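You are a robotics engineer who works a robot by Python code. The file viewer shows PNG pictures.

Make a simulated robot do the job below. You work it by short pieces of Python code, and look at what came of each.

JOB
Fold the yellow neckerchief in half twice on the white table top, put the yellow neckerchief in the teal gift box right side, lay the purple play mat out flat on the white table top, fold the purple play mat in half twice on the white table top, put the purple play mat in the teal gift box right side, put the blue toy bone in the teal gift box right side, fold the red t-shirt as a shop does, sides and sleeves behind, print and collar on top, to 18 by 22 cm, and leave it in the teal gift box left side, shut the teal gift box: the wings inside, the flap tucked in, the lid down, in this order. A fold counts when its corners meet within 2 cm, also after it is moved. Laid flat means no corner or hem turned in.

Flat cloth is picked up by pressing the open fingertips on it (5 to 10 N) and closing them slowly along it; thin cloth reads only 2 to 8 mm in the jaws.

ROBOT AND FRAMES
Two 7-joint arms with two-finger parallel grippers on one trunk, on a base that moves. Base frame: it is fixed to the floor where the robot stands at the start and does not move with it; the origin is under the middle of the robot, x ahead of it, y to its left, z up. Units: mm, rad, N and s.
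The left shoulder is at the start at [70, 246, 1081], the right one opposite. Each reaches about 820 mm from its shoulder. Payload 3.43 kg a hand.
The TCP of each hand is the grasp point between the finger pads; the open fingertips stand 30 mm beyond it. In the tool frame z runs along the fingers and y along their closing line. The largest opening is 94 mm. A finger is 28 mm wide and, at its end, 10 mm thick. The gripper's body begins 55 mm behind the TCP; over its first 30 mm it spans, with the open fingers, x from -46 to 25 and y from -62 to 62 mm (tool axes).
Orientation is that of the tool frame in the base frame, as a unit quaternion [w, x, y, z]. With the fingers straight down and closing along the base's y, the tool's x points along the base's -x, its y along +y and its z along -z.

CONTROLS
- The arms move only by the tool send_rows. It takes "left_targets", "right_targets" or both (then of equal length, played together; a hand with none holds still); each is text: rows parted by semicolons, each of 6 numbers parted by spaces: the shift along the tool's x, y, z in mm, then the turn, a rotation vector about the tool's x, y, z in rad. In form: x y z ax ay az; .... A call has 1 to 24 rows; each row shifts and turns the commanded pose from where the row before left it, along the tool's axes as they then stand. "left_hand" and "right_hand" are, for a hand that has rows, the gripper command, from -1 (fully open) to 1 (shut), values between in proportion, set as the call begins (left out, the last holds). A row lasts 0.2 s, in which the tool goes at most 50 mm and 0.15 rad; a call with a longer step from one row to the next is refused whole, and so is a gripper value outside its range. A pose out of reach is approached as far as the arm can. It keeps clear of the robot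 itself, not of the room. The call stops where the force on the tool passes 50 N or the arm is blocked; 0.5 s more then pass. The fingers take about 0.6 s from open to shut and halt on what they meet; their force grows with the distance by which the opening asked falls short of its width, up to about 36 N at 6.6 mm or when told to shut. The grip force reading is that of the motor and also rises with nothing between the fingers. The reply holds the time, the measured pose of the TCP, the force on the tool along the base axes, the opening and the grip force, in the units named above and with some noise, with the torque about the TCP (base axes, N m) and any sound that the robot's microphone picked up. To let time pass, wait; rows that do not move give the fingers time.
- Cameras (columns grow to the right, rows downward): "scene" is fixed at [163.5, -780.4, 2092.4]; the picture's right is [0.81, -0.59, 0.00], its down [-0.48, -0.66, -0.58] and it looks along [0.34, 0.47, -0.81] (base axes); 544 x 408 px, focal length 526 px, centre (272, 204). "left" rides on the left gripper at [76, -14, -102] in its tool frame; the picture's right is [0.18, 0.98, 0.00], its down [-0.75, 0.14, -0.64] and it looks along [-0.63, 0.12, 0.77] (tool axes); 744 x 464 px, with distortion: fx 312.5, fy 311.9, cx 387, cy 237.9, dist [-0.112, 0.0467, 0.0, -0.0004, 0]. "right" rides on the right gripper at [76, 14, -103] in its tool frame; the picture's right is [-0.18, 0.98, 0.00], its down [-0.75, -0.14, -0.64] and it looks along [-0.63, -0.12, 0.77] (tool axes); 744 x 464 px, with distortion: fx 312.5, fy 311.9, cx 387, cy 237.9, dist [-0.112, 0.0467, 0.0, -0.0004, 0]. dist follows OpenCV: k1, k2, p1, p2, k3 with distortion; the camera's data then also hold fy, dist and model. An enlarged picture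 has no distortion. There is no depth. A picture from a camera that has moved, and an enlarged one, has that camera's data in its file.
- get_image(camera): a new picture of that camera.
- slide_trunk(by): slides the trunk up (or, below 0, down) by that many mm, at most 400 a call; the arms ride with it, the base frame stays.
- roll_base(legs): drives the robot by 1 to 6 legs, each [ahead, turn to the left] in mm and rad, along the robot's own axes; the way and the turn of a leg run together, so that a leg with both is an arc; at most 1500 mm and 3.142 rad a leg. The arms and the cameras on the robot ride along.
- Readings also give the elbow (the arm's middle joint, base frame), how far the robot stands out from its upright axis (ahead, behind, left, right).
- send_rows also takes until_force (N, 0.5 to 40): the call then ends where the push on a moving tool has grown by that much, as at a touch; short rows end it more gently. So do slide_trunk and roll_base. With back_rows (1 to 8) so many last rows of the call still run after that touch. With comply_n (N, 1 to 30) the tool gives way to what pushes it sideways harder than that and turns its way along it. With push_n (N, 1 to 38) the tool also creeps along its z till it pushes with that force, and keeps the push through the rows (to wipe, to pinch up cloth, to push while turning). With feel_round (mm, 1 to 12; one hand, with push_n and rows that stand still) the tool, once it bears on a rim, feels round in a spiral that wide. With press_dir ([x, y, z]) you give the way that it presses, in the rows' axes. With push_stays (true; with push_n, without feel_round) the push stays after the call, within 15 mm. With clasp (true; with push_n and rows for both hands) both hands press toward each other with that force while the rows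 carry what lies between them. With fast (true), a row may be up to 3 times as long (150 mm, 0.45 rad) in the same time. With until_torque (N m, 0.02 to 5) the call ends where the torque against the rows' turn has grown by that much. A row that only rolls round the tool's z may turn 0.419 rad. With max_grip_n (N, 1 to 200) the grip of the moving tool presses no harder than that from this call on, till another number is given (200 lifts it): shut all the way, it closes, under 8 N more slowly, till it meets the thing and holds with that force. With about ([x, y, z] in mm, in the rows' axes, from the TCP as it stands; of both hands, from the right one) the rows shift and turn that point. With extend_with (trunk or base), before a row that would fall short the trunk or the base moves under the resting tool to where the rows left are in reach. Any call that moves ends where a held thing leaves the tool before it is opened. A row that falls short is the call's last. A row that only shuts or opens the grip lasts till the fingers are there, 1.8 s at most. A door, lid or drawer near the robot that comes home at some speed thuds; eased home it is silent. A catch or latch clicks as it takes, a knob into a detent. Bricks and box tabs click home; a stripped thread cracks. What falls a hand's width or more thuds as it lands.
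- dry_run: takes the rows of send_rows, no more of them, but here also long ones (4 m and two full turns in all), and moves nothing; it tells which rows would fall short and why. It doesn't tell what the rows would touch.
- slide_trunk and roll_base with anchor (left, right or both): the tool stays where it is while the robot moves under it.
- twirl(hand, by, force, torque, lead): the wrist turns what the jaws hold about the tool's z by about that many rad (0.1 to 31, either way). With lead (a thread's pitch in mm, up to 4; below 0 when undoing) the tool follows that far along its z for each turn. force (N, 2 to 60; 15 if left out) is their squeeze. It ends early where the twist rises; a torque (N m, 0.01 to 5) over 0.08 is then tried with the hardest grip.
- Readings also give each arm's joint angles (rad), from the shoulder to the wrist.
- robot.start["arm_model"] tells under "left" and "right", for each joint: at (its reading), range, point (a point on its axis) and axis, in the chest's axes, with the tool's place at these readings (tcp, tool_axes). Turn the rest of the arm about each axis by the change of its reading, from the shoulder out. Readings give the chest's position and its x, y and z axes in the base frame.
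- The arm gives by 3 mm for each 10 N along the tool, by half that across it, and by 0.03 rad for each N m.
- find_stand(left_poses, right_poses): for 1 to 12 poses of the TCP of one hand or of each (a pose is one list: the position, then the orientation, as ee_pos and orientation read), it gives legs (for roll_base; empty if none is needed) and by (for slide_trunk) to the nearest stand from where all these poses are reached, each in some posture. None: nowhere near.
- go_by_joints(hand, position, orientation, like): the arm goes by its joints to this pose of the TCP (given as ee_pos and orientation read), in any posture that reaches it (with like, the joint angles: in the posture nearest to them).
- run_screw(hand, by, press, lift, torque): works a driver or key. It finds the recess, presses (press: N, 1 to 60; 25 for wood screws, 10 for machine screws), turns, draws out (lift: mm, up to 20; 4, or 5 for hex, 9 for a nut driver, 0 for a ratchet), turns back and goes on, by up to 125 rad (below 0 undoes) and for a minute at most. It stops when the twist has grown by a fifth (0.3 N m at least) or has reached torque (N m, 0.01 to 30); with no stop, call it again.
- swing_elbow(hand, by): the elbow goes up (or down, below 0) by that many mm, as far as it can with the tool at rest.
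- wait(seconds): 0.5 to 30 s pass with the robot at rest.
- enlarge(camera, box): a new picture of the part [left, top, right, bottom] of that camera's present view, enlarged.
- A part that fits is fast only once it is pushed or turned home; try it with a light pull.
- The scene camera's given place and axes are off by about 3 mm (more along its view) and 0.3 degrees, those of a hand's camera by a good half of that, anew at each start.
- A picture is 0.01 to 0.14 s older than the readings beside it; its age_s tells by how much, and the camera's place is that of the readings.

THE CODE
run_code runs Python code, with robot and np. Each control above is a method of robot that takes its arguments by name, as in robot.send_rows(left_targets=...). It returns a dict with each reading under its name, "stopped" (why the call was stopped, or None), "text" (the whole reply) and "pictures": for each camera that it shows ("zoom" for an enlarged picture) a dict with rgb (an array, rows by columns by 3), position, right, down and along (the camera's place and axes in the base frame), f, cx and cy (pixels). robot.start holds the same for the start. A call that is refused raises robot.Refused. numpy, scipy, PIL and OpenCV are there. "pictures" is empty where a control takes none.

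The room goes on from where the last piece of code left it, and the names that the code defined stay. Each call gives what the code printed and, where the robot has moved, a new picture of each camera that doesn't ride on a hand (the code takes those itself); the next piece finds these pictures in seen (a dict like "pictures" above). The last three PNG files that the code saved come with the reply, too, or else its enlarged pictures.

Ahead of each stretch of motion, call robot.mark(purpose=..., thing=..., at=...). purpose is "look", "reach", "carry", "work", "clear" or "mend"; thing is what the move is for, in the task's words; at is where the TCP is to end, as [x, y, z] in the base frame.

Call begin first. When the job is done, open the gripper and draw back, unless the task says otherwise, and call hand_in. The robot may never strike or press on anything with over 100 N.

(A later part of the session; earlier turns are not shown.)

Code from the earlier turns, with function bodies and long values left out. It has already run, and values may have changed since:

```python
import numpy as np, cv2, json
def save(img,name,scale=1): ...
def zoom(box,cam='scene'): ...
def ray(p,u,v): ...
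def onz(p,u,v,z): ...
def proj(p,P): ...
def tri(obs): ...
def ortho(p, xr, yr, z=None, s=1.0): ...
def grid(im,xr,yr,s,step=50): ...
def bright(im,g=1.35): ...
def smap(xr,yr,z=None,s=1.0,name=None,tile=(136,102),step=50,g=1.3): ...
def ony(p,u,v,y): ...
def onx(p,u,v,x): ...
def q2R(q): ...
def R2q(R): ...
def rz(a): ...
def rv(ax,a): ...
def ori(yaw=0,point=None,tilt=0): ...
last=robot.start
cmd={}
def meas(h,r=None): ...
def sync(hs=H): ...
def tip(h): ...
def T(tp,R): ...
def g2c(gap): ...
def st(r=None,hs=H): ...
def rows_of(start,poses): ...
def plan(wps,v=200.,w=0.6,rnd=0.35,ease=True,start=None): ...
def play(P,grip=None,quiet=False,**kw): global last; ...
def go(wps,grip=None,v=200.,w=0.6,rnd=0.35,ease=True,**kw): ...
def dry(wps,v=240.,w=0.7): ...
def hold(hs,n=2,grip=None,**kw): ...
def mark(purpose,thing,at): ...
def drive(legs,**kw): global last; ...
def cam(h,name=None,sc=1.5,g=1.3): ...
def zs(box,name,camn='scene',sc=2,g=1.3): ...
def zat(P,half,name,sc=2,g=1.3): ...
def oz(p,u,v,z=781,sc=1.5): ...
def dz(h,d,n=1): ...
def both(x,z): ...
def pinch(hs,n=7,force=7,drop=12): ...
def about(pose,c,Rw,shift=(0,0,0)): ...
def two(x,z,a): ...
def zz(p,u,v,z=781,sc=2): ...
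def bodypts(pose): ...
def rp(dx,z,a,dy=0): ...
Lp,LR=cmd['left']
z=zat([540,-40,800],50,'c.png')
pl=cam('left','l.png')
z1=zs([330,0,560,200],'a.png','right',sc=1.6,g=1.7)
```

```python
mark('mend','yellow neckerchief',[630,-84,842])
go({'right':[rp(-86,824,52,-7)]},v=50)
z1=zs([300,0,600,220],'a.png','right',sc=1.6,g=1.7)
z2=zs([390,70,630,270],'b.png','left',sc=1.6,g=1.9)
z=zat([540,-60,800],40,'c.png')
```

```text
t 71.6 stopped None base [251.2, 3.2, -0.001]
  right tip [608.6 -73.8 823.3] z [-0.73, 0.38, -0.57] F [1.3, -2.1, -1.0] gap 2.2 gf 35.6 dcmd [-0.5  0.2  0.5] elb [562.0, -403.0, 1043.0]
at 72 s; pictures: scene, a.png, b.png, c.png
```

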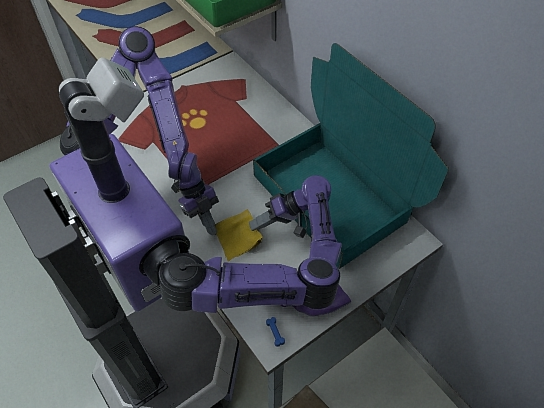

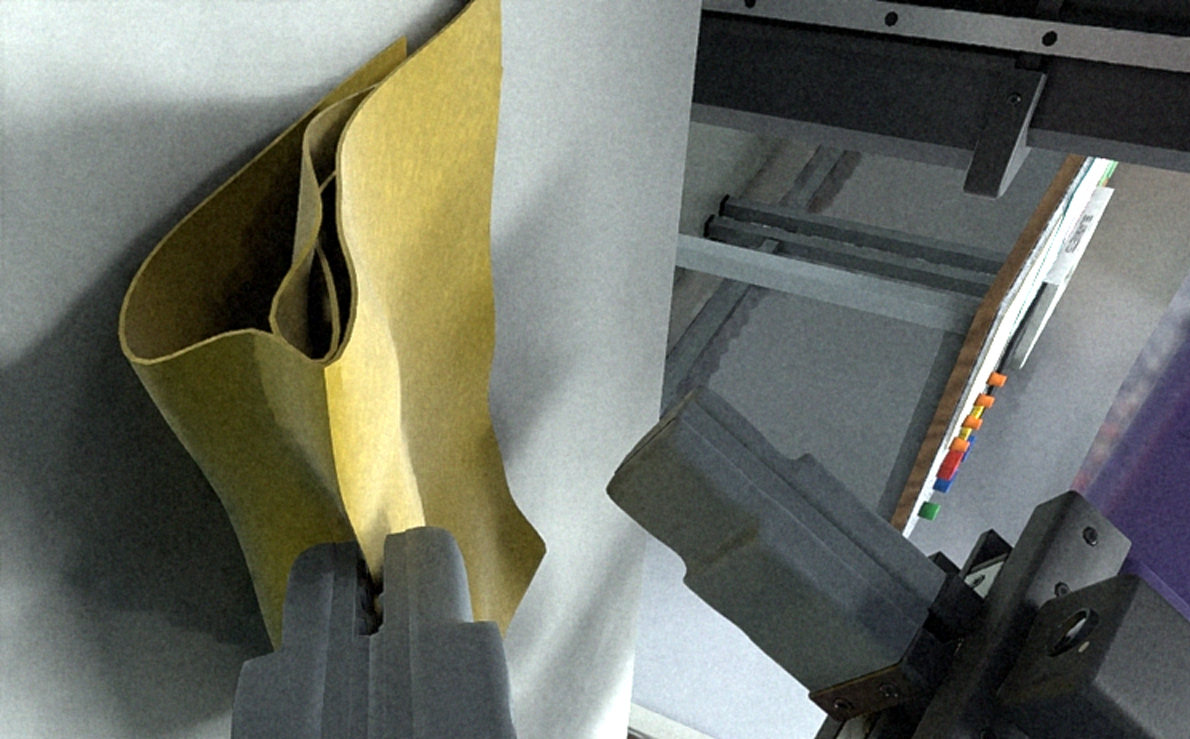

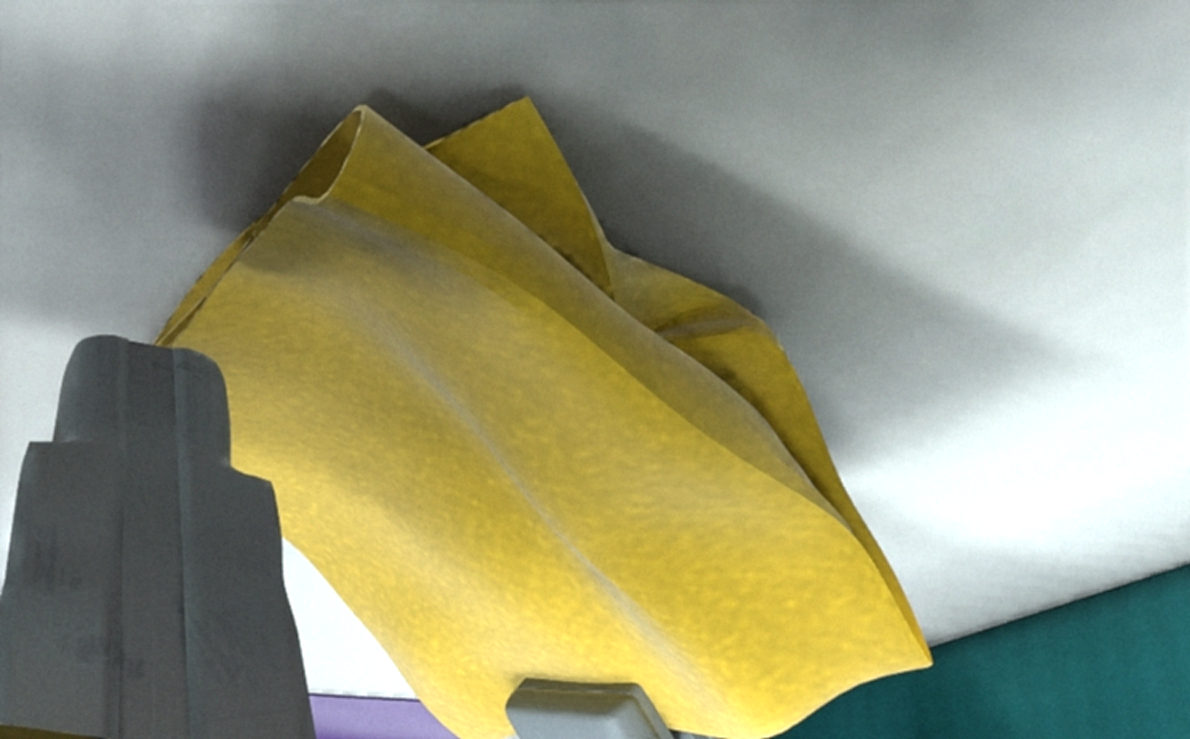

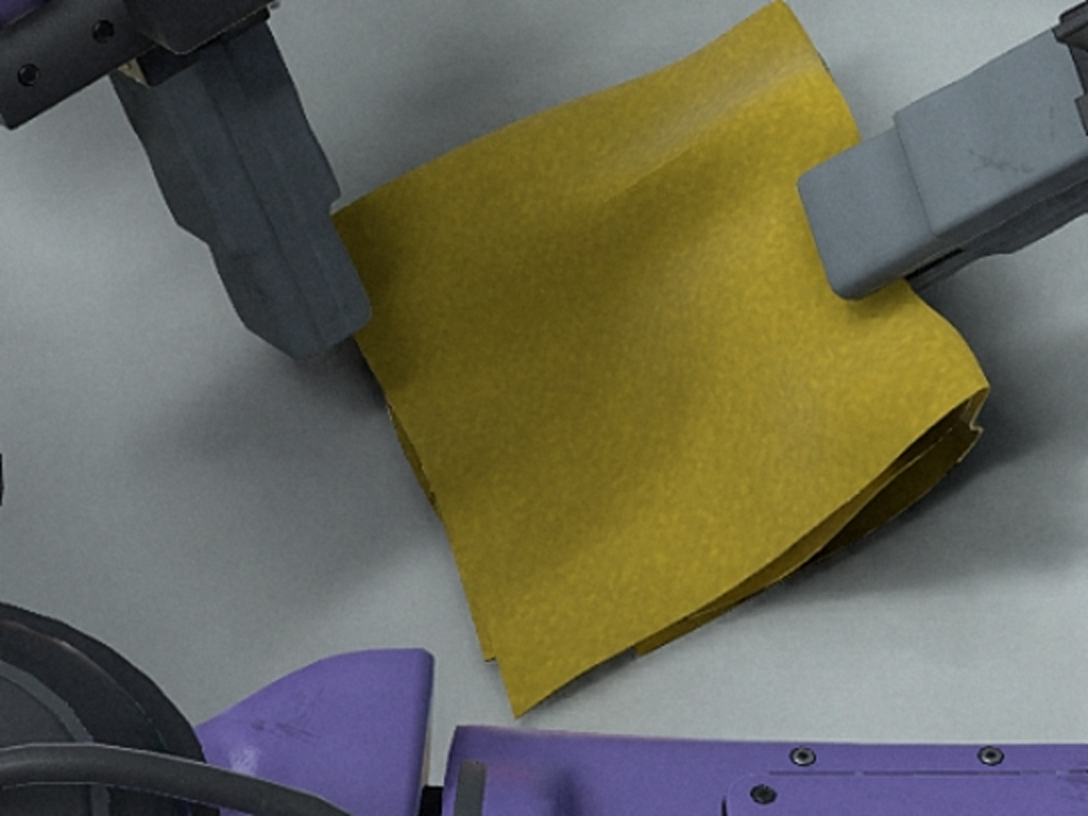

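```python
print('upper end',tri([(z2,360/1.6,106/1.6),(z,333/2,213/2)]),'spine far',tri([(z2,931/1.6,663/1.6),(z,780/2,0)]))
for zz_ in (782,786,792): print(zz_,'lower end',zz(z2,525,98,zz_,1.6),'k1',zz(z2,610,245,zz_,1.6),'k2',zz(z2,760,320,zz_,1.6),'edge',zz(z2,427,147,zz_,1.6))
print('corners',zz(z,518,717),zz(z,486,660),zz(z,637,657))
print(tip('left'))
```

```text
upper end (array([528.2,  16. , 792.6]), [4.3, 4.3]) spine far (array([628.7, -18.1, 833.1]), [0.0, 0.0])
782 lower end [546.   14.2 782. ] k1 [570.9  -6.4 782. ] k2 [601.9 -14.6 782. ] edge [538.1   3.2 782. ]
786 lower end [544.   17.7 786. ] k1 [568.   -2.2 786. ] k2 [597.9 -10.1 786. ] edge [536.4   7.1 786. ]
792 lower end [541.  23. 792.] k1 [563.7   4.2 792. ] k2 [591.9  -3.2 792. ] edge [533.9  13.  792. ]
corners [ 499.4 -105.8  781. ] [501.4 -90.4 781. ] [ 527.6 -108.5  781. ]
[508.3 -22.3 819.4]
at 72 s; pictures: none, as the robot has not moved
```

```python
print(cmd['left'][0],meas('left')[0]); print(last['text'])
```

```text
[540.  102.7 877.2] [508.2  -6.6 845. ]
t: 71.6
left_ee_pos: [508.2, -6.6, 845.0]
left_orientation: [0.19, 0.669, 0.691, -0.194]
left_wrist_force: [-1.4, -1.0, -0.6]
left_moment: [0.08, -0.17, 0.09]
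left_finger_gap: 0.0
left_finger_force: 18.1
left_joint angles: [2.094, 0.499, 0.89, 2.512, -1.824, -0.538, 0.738]
left_elbow: [559.0, 365.0, 1197.0]
right_ee_pos: [630.5, -85.1, 840.5]
right_orientation: [-0.182, -0.565, 0.683, 0.425]
right_wrist_force: [1.3, -2.1, -1.0]
right_moment: [0.24, 0.2, -0.13]
right_finger_gap: 2.2
right_finger_force: 35.6
right_joint angles: [1.442, 0.67, 1.372, 1.609, -0.155, -1.838, -0.007]
right_elbow: [562.0, -403.0, 1043.0]
right joints allow a turn about the tool's z of: [4.014, -4.014]
trunk travel left (down, up): [-661.0, 179.0]
robot x, y, heading: [251.2, 3.2, -0.001]
stands out: [570.0, 270.0, 440.0, 480.0]
chest position: [250.0, -0.1, 1080.7]
chest axes: [[1.0, 0.0, -0.0001], [0.0, 1.0, 0.0001], [0.0001, -0.0001, 1.0]]
at 72 s; pictures: none, as the robot has not moved
```

```python
sync()
_play=play
def play(P,grip=None,quiet=False,**kw):
    r=_play(P,grip,quiet,**kw)
    bad=[h for h in P if np.linalg.norm(cmd[h][0]-meas(h)[0])>5]
    if bad or (r['stopped'] and 'until_force' not in kw):
        print('!!',bad,r['stopped'],r['text'].split('\n')[-2:]); sync(list(P))
    extra=[l for l in r['text'].split('\n') if any(w in l for w in('heard','sound','click','thud','short','left the'))]
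    if extra: print('>>',extra)
    return r
mark('mend','yellow neckerchief',[547,38,828])
wp={'left':[T([530,15,828],ori(-90,(0,-1),14)),T([547,42,799],ori(-90))]}
dry(wp)
go(wp,v=100,w=0.6)
z2=zs([280,20,520,220],'b.png','left',sc=1.6,g=1.9)
z=zat([540,-40,800],40,'c.png')
```

```text
every row is in reach
t 73.3 stopped None base [251.2, 3.2, -0.001]
  left tip [547.1  42.1 799. ] z [-0.0, 0.0, -1.0] F [0.2, -0.1, 0.5] gap 0.0 gf 18.3 dcmd [-0.2 -0.1  0. ] elb [551.0, 282.0, 1254.0]
at 73 s; pictures: scene, b.png, c.png
```

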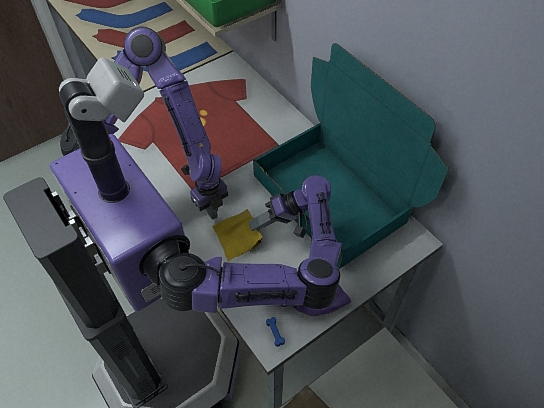

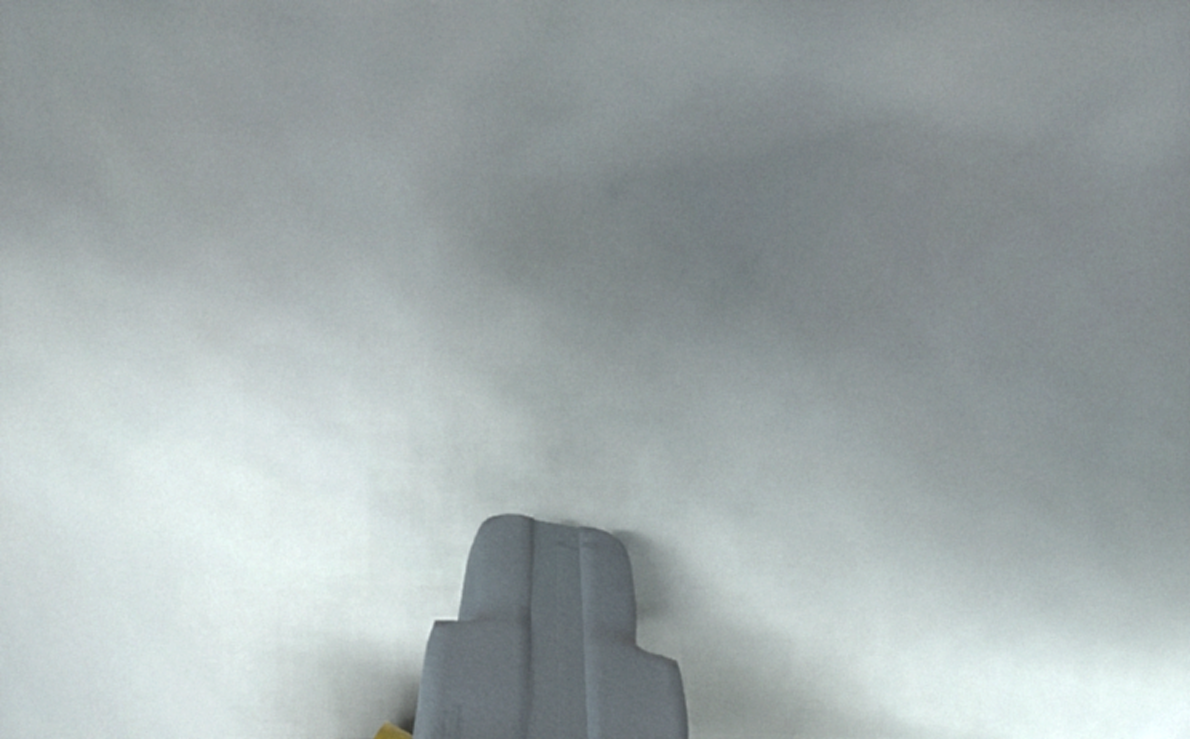

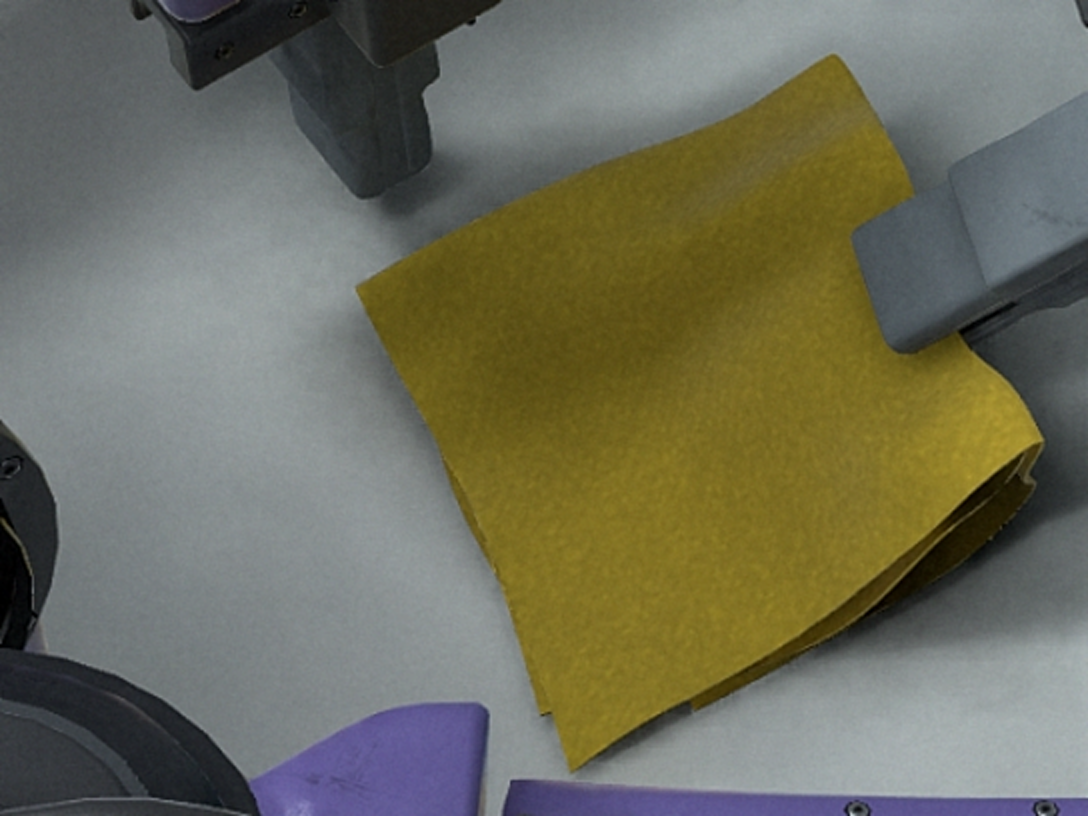

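```python
print('upper end',tri([(z2,390/1.6,725/1.6),(z,356/2,287/2)]))
z4=zs([280,120,520,300],'b.png','left',sc=1.6,g=1.9)
```

```text
upper end (array([525.6,  15.9, 793.3]), [1.4, 1.4])
at 73 s; pictures: b.png
```

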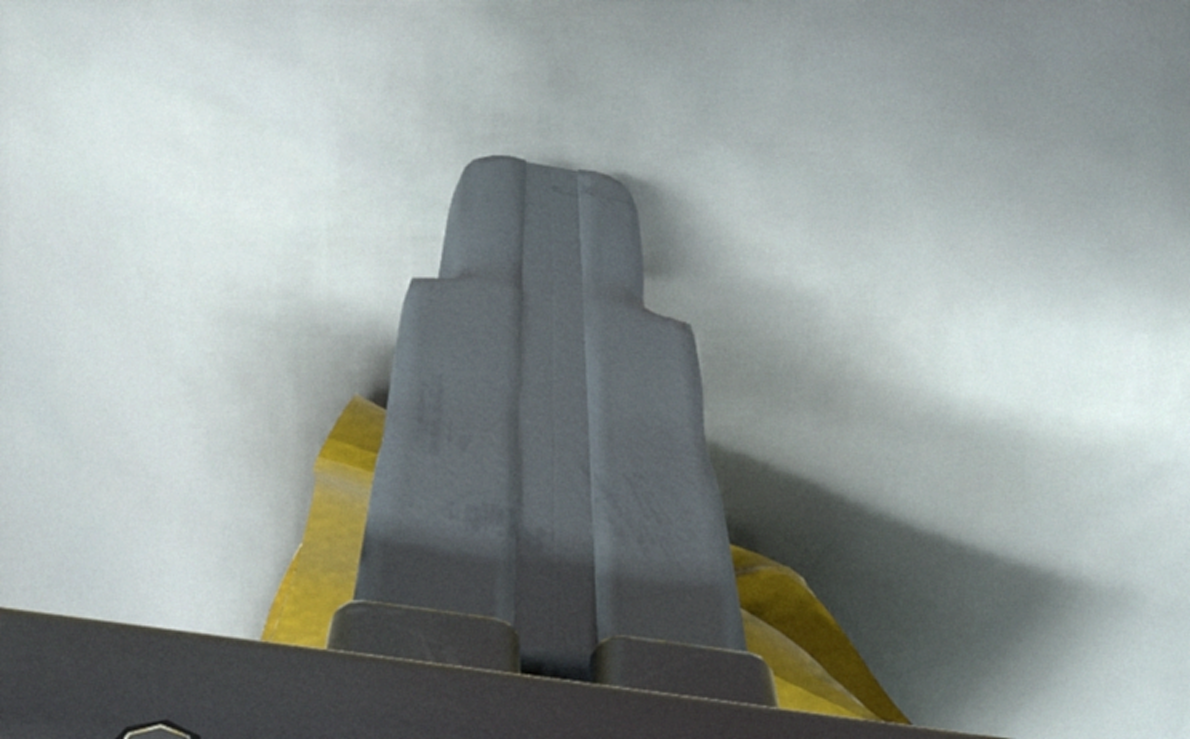

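```python
mark('mend','yellow neckerchief',[530,20,812])
go({'left':[T([549,32,794],ori(-90)),T([549,16,793],ori(-90))]},v=40,quiet=True)
play({'left':dz('left',[0,0,-15],5)},until_force=3.5)
Lp,LR=cmd['left']
go({'left':[(Lp+[-2,0,-0.6],LR),(Lp+[-19,3,-0.6],LR)]},v=25)
z1=zs([300,0,600,220],'a.png','right',sc=1.6,g=1.7)
z4=zs([280,120,520,300],'b.png','left',sc=1.6,g=1.9)
z=zat([540,-40,800],40,'c.png')
```

```text
t 76.4 stopped stopped in row 5 (left hand): the force on the tool changed by as much as was asked; the commanded pose now lies on the row's line, as far along as the tool got base [251.2, 3.2, -0.001]
  left tip [548.7  15.9 782.1] z [-0.0, 0.0, -1.0] F [-0.5, 0.1, 1.5] gap 0.0 gf 18.3 dcmd [0. 0. 0.] elb [563.0, 252.0, 1241.0]
t 77.9 stopped None base [251.2, 3.2, -0.001]
  left tip [530.   19.  781.9] z [0.0, 0.0, -1.0] F [0.2, -0.2, 1.1] gap 0.0 gf 18.1 dcmd [-0.2 -0.1 -0.4] elb [558.0, 245.0, 1248.0]
at 78 s; pictures: scene, a.png, b.png, c.png
```

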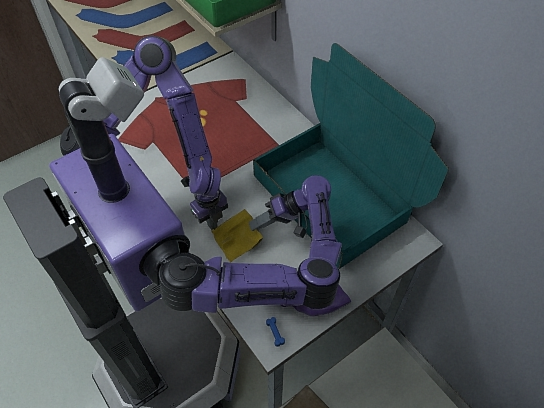

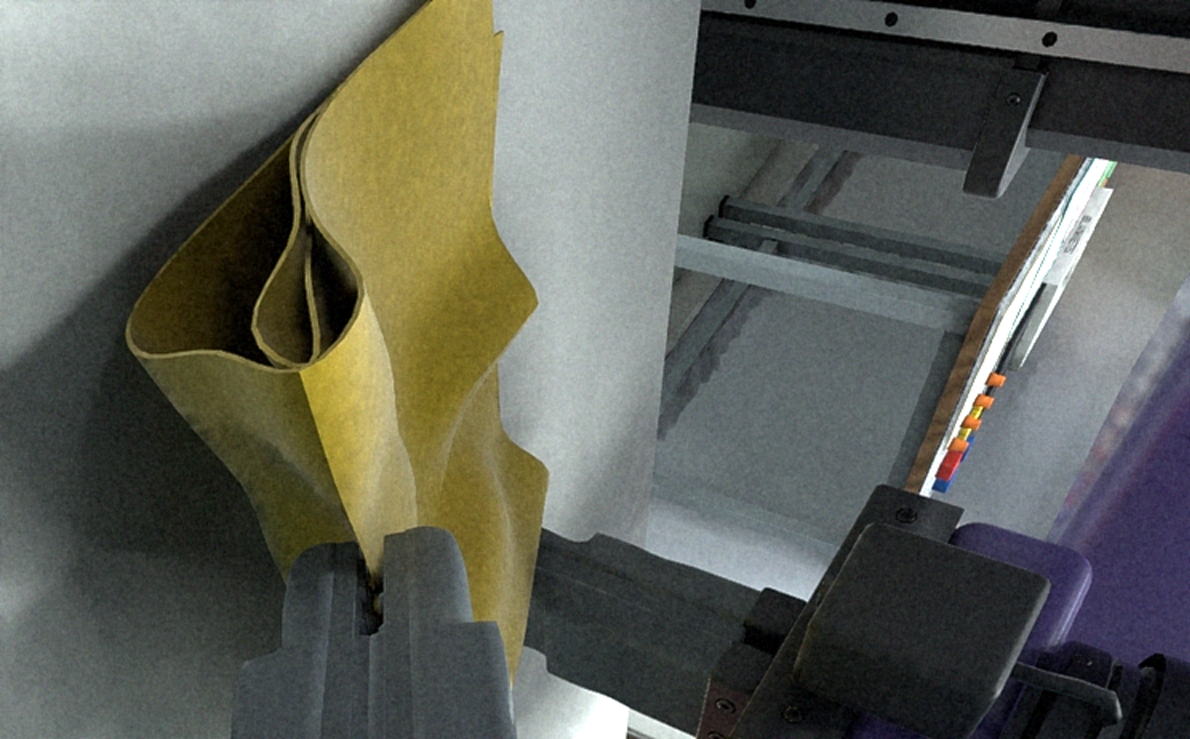

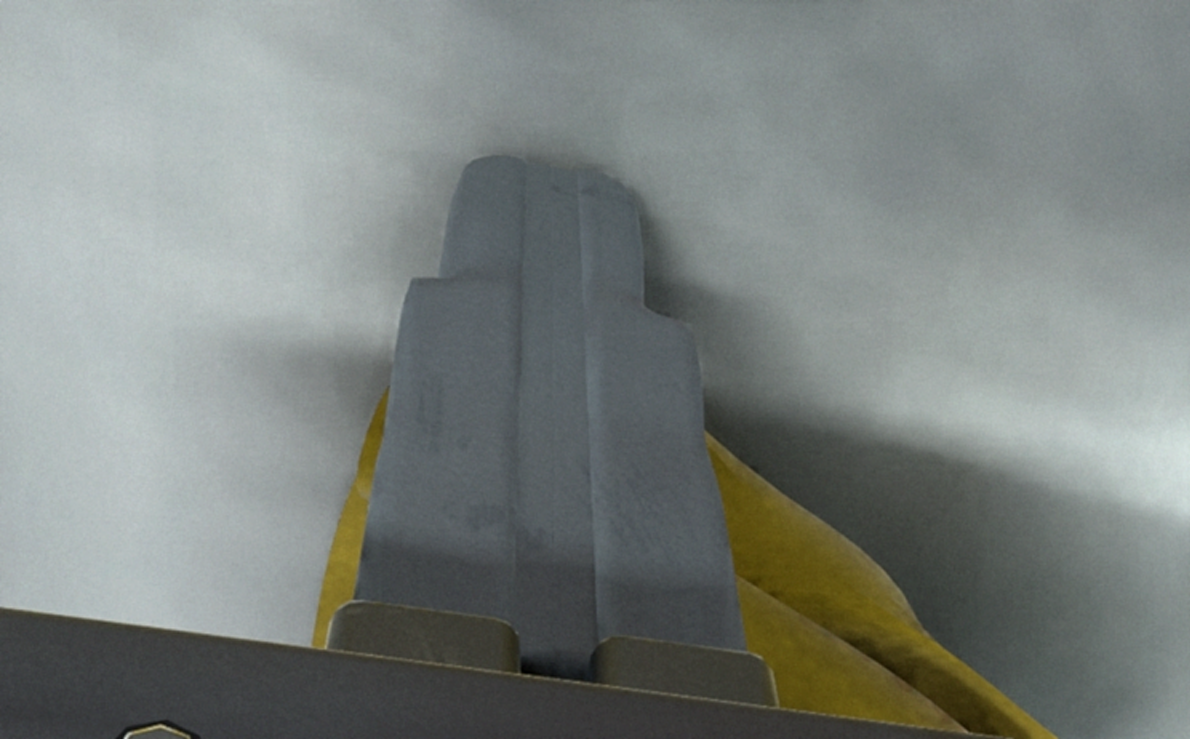

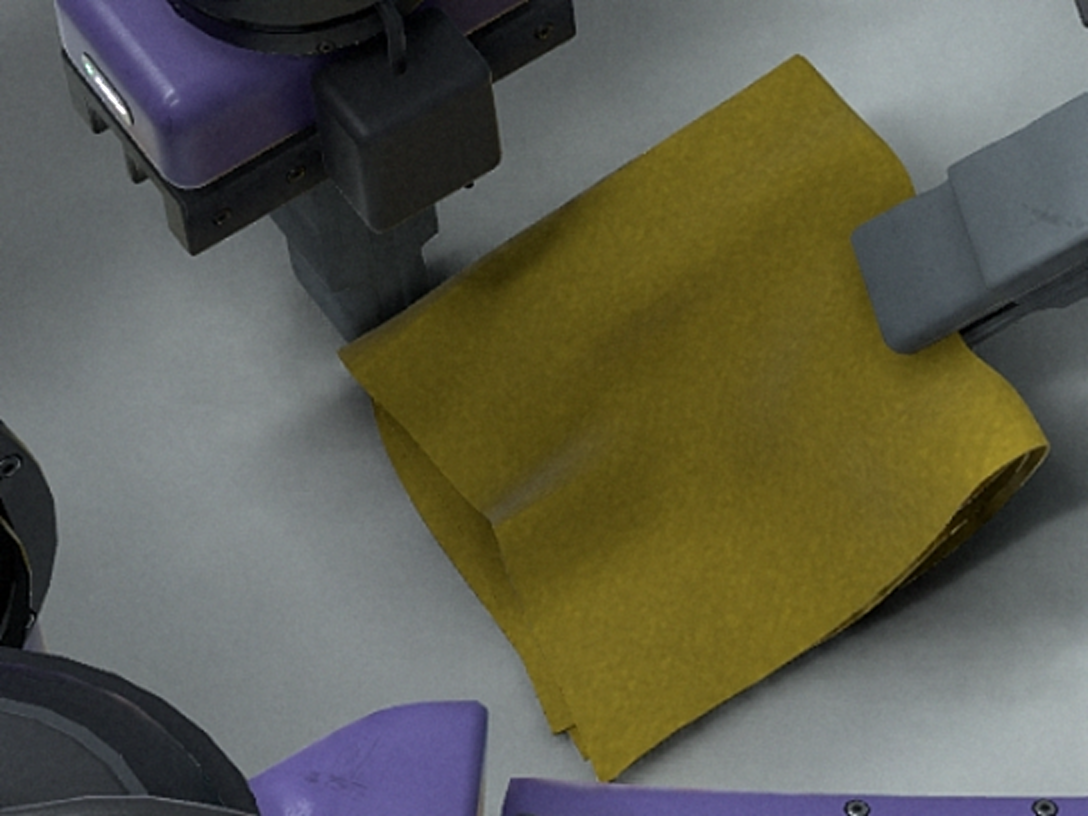

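```python
Lp,LR=cmd['left']
wp={'left':[(Lp+[0,0,-0.7],LR),(Lp+[0,0,-0.7],LR)],'right':[rp(-82,818,50,-7),rp(-70,798,40,-7)]}
P=plan(wp,v=25,w=0.3)
B=np.vstack([bodypts(q) for q in P['right']]); print(B[B[:,0]>735][:,2].min(),B[:,2].min())
mark('mend','yellow neckerchief',[642,-85,820])
play(P)
z1=zs([300,0,600,220],'a.png','right',sc=1.6,g=1.7)
z=zat([550,-50,800],40,'c.png')
```

```text
840.7920191478511 810.9795548413404
t 79.5 stopped None base [251.2, 3.2, -0.001]
  left tip [530.1  18.9 781.6] z [0.0, 0.0, -1.0] F [0.6, 0.4, 3.6] gap 0.0 gf 17.5 dcmd [-0.3  0.  -0.8] elb [558.0, 245.0, 1248.0]
  right tip [623.8 -74.  798.3] z [-0.6, 0.37, -0.71] F [1.2, -1.7, -0.7] gap 2.2 gf 35.6 dcmd [ 0.1  0.3 -0.3] elb [557.0, -411.0, 1044.0]
at 80 s; pictures: scene, a.png, c.png
```

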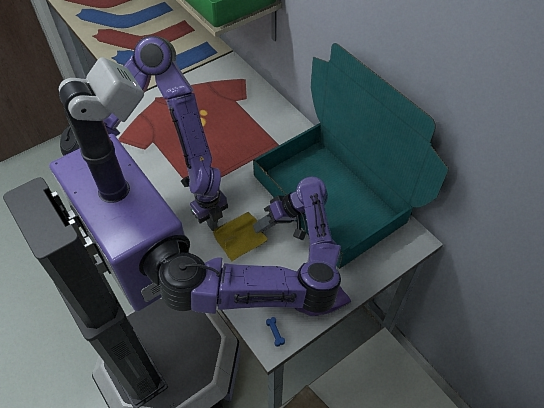

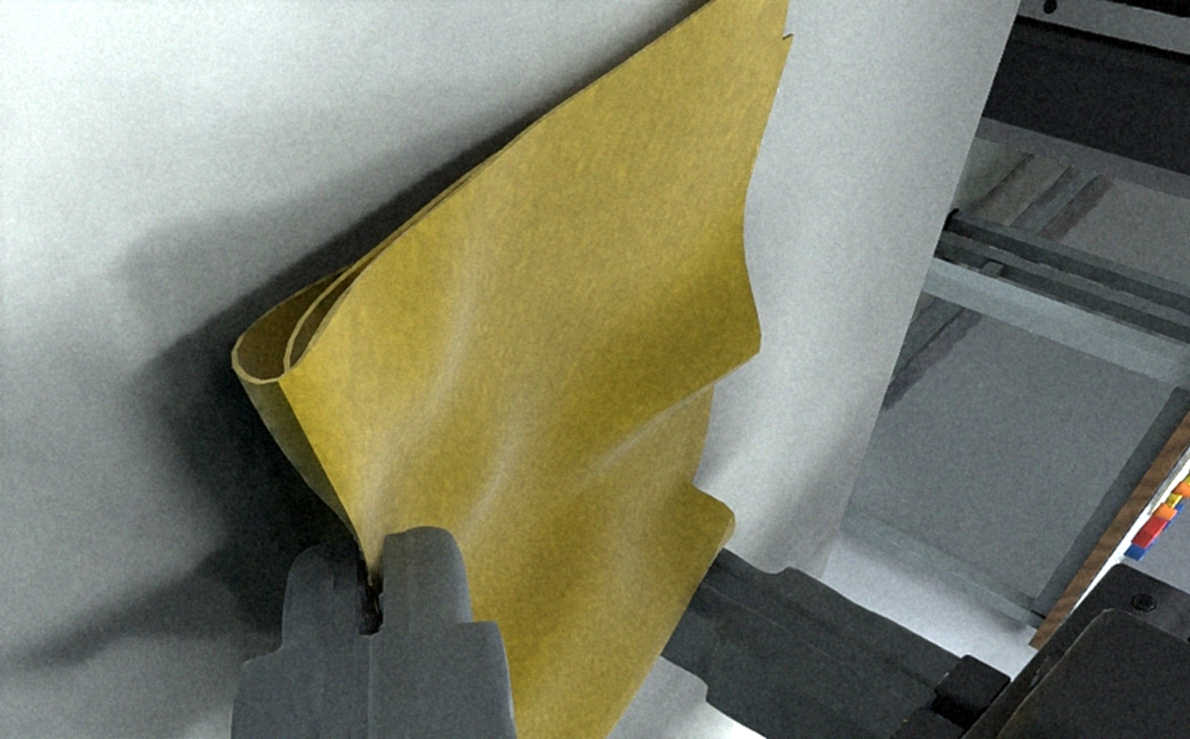

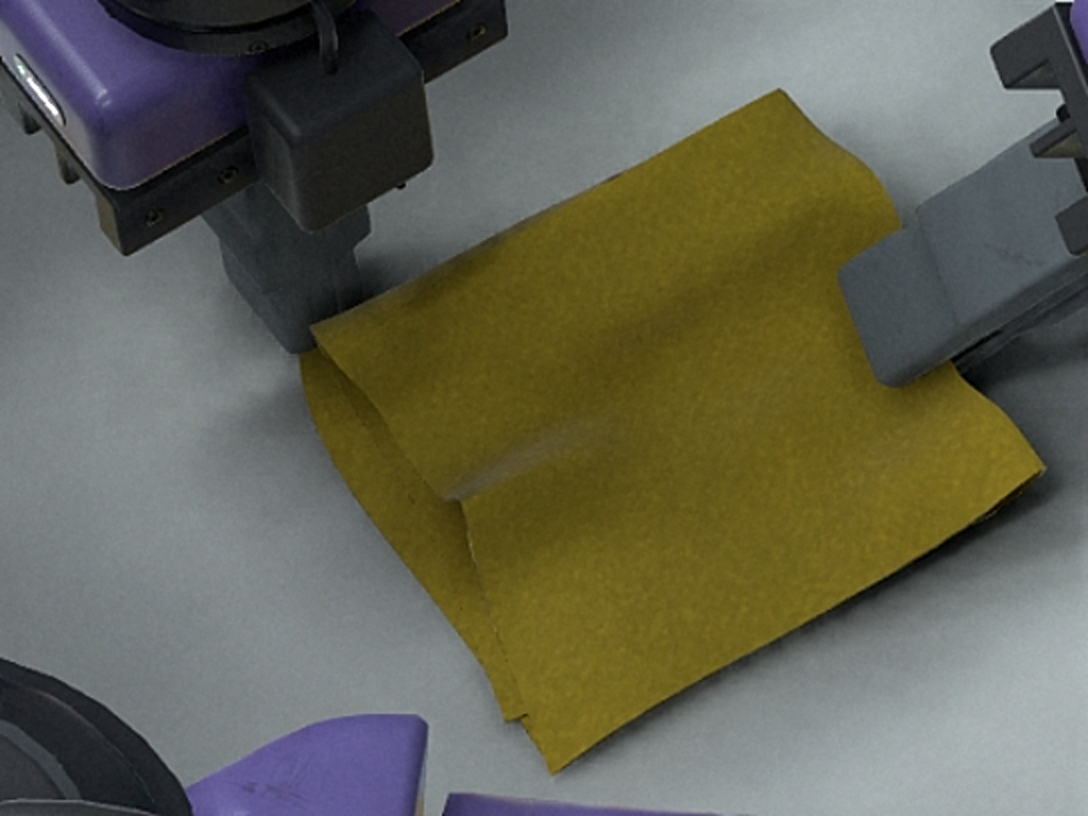

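```python
print(zz(z,553,773,783),zz(z,505,720,782))
Lp,LR=cmd['left']
mark('clear','yellow neckerchief',[535,60,870])
go({'left':[(Lp+[0,2,6],LR),T([540,45,815],ori(-90,(0,-1),12)),T([545,45,835],ori(-90,(0,-1),22))]},v=60)
z1=zs([400,0,700,200],'a.png','right',sc=1.6,g=1.7)
z4=zs([260,80,560,310],'b.png','left',sc=1.6,g=1.7)
z=zat([550,-50,800],40,'c.png')
```

```text
[ 506.8 -113.2  783. ] [506.  -96.1 782. ]
t 81.5 stopped None base [251.2, 3.2, -0.001]
  left tip [545.1  45.  835. ] z [-0.0, -0.37, -0.93] F [-1.0, 0.4, -0.4] gap 0.0 gf 17.7 dcmd [-0.1  0.1 -0.1] elb [516.0, 401.0, 1232.0]
at 82 s; pictures: scene, a.png, b.png, c.png
```

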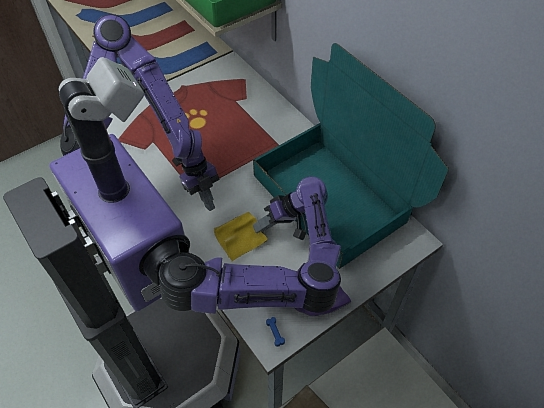

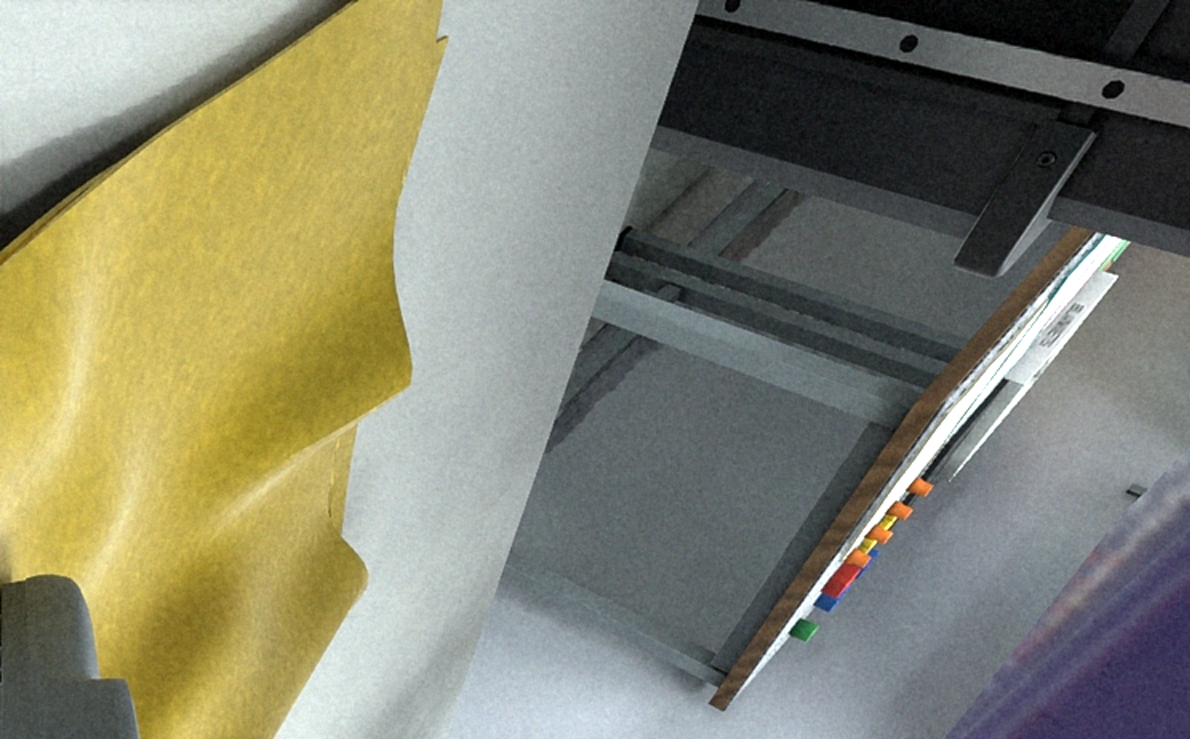

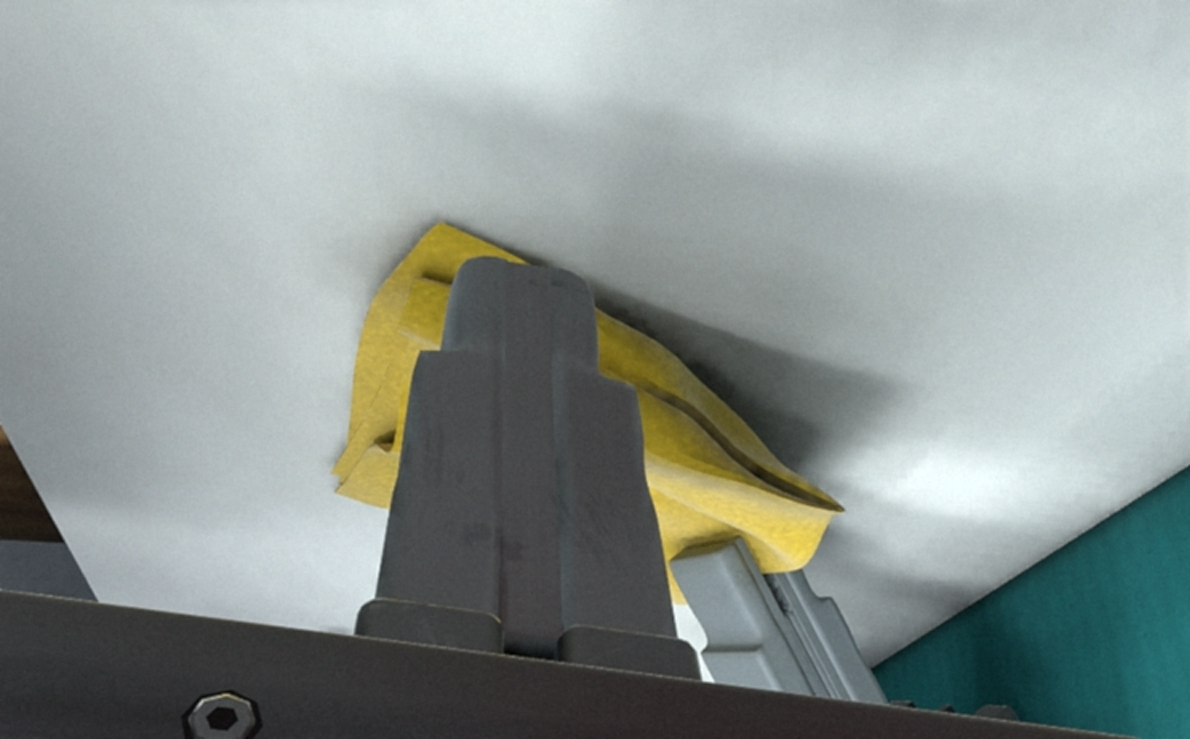

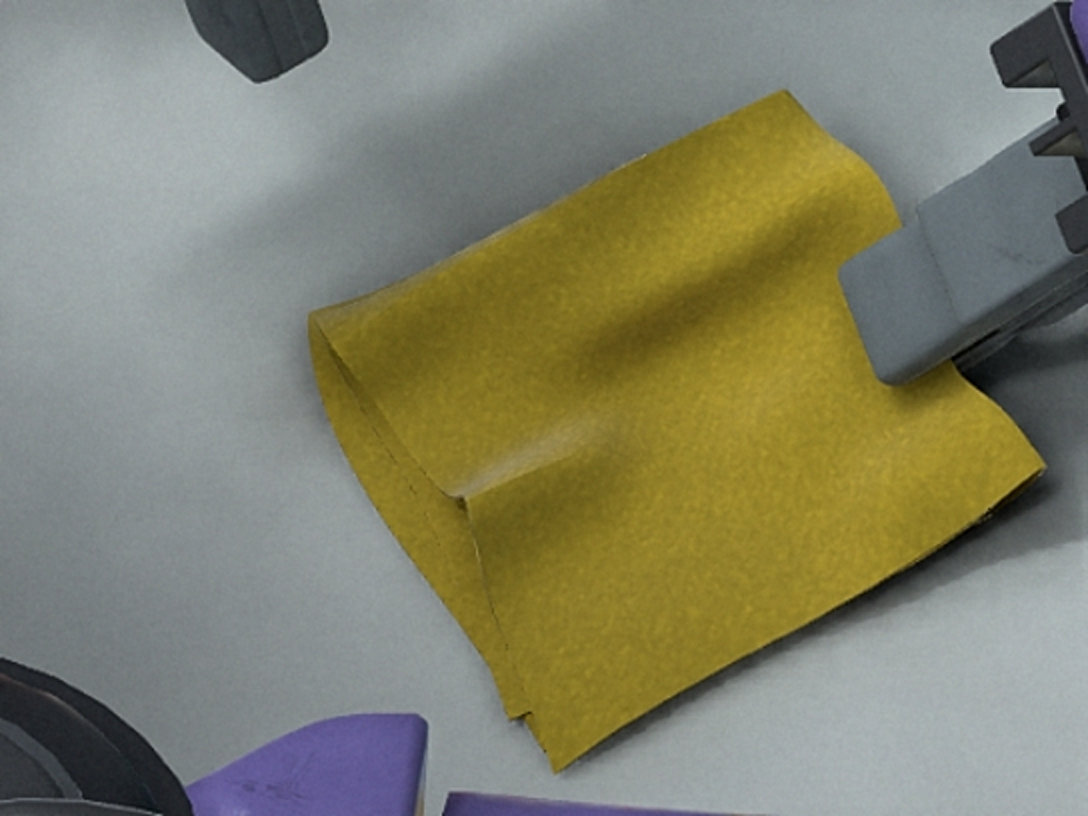

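```python
print('ruck',tri([(z,466/2,498/2),(z1,411/1.6,378/1.6),(z4,383/1.6,447/1.6)]))
print('ruck far',tri([(z,575/2,448/2),(z1,225/1.6,520/1.6)]))
print(zz(z,558,772,783),zz(z,509,719,782),zz(z,528,730,782))
print('tube ends', tri([(z,311/2,314/2),(z4,441/1.6,223/1.6)]), tri([(z,318/2,322/2),(z4,410/1.6,280/1.6)]))
```

```text
ruck (array([523.3, -55.1, 797.3]), [1.7, 1.5, 1.0])
ruck far (array([556.7, -46.4, 783.5]), [3.1, 3.1])
[ 507.8 -113.6  783. ] [506.8 -96.4 782. ] [ 508.6 -100.9  782. ]
tube ends (array([528.8,  14.4, 781.3]), [1.0, 1.0]) (array([525.1,   6. , 791.1]), [0.1, 0.1])
at 82 s; pictures: none, as the robot has not moved
```

```python
R8=ori(8)
mark('mend','yellow neckerchief',[536,-52,818])
wp={'left':[T([536,-45,830],ori(-5)),T([536,-53,810],R8),T([536,-53,788],R8)]}
dry(wp)
go(wp,grip={'left':32},v=100,w=0.7)
z4=zs([260,40,560,270],'b.png','left',sc=1.6,g=1.7)
hold(['left'],6,grip={'left':0},max_grip_n=15)
z4=zs([260,40,560,270],'a.png','left',sc=1.6,g=1.7)
z=zat([550,-50,800],40,'c.png')
```

```text
every row is in reach
t 85.7 stopped None base [251.2, 3.2, -0.001]
  left tip [536.5 -52.9 788. ] z [0.0, 0.0, -1.0] F [-0.8, 0.2, 0.1] gap 31.9 gf 0.1 dcmd [-0.4  0.  -0. ] elb [548.0, 180.0, 1249.0]
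t 88.4 stopped None base [251.2, 3.2, -0.001]
  left tip [535.7 -52.7 788.6] z [0.0, 0.0, -1.0] F [0.4, -0.3, 2.1] gap 2.2 gf 14.5 dcmd [ 0.4 -0.2 -0.6] elb [548.0, 180.0, 1250.0]
at 88 s; pictures: scene, b.png, a.png, c.png
```

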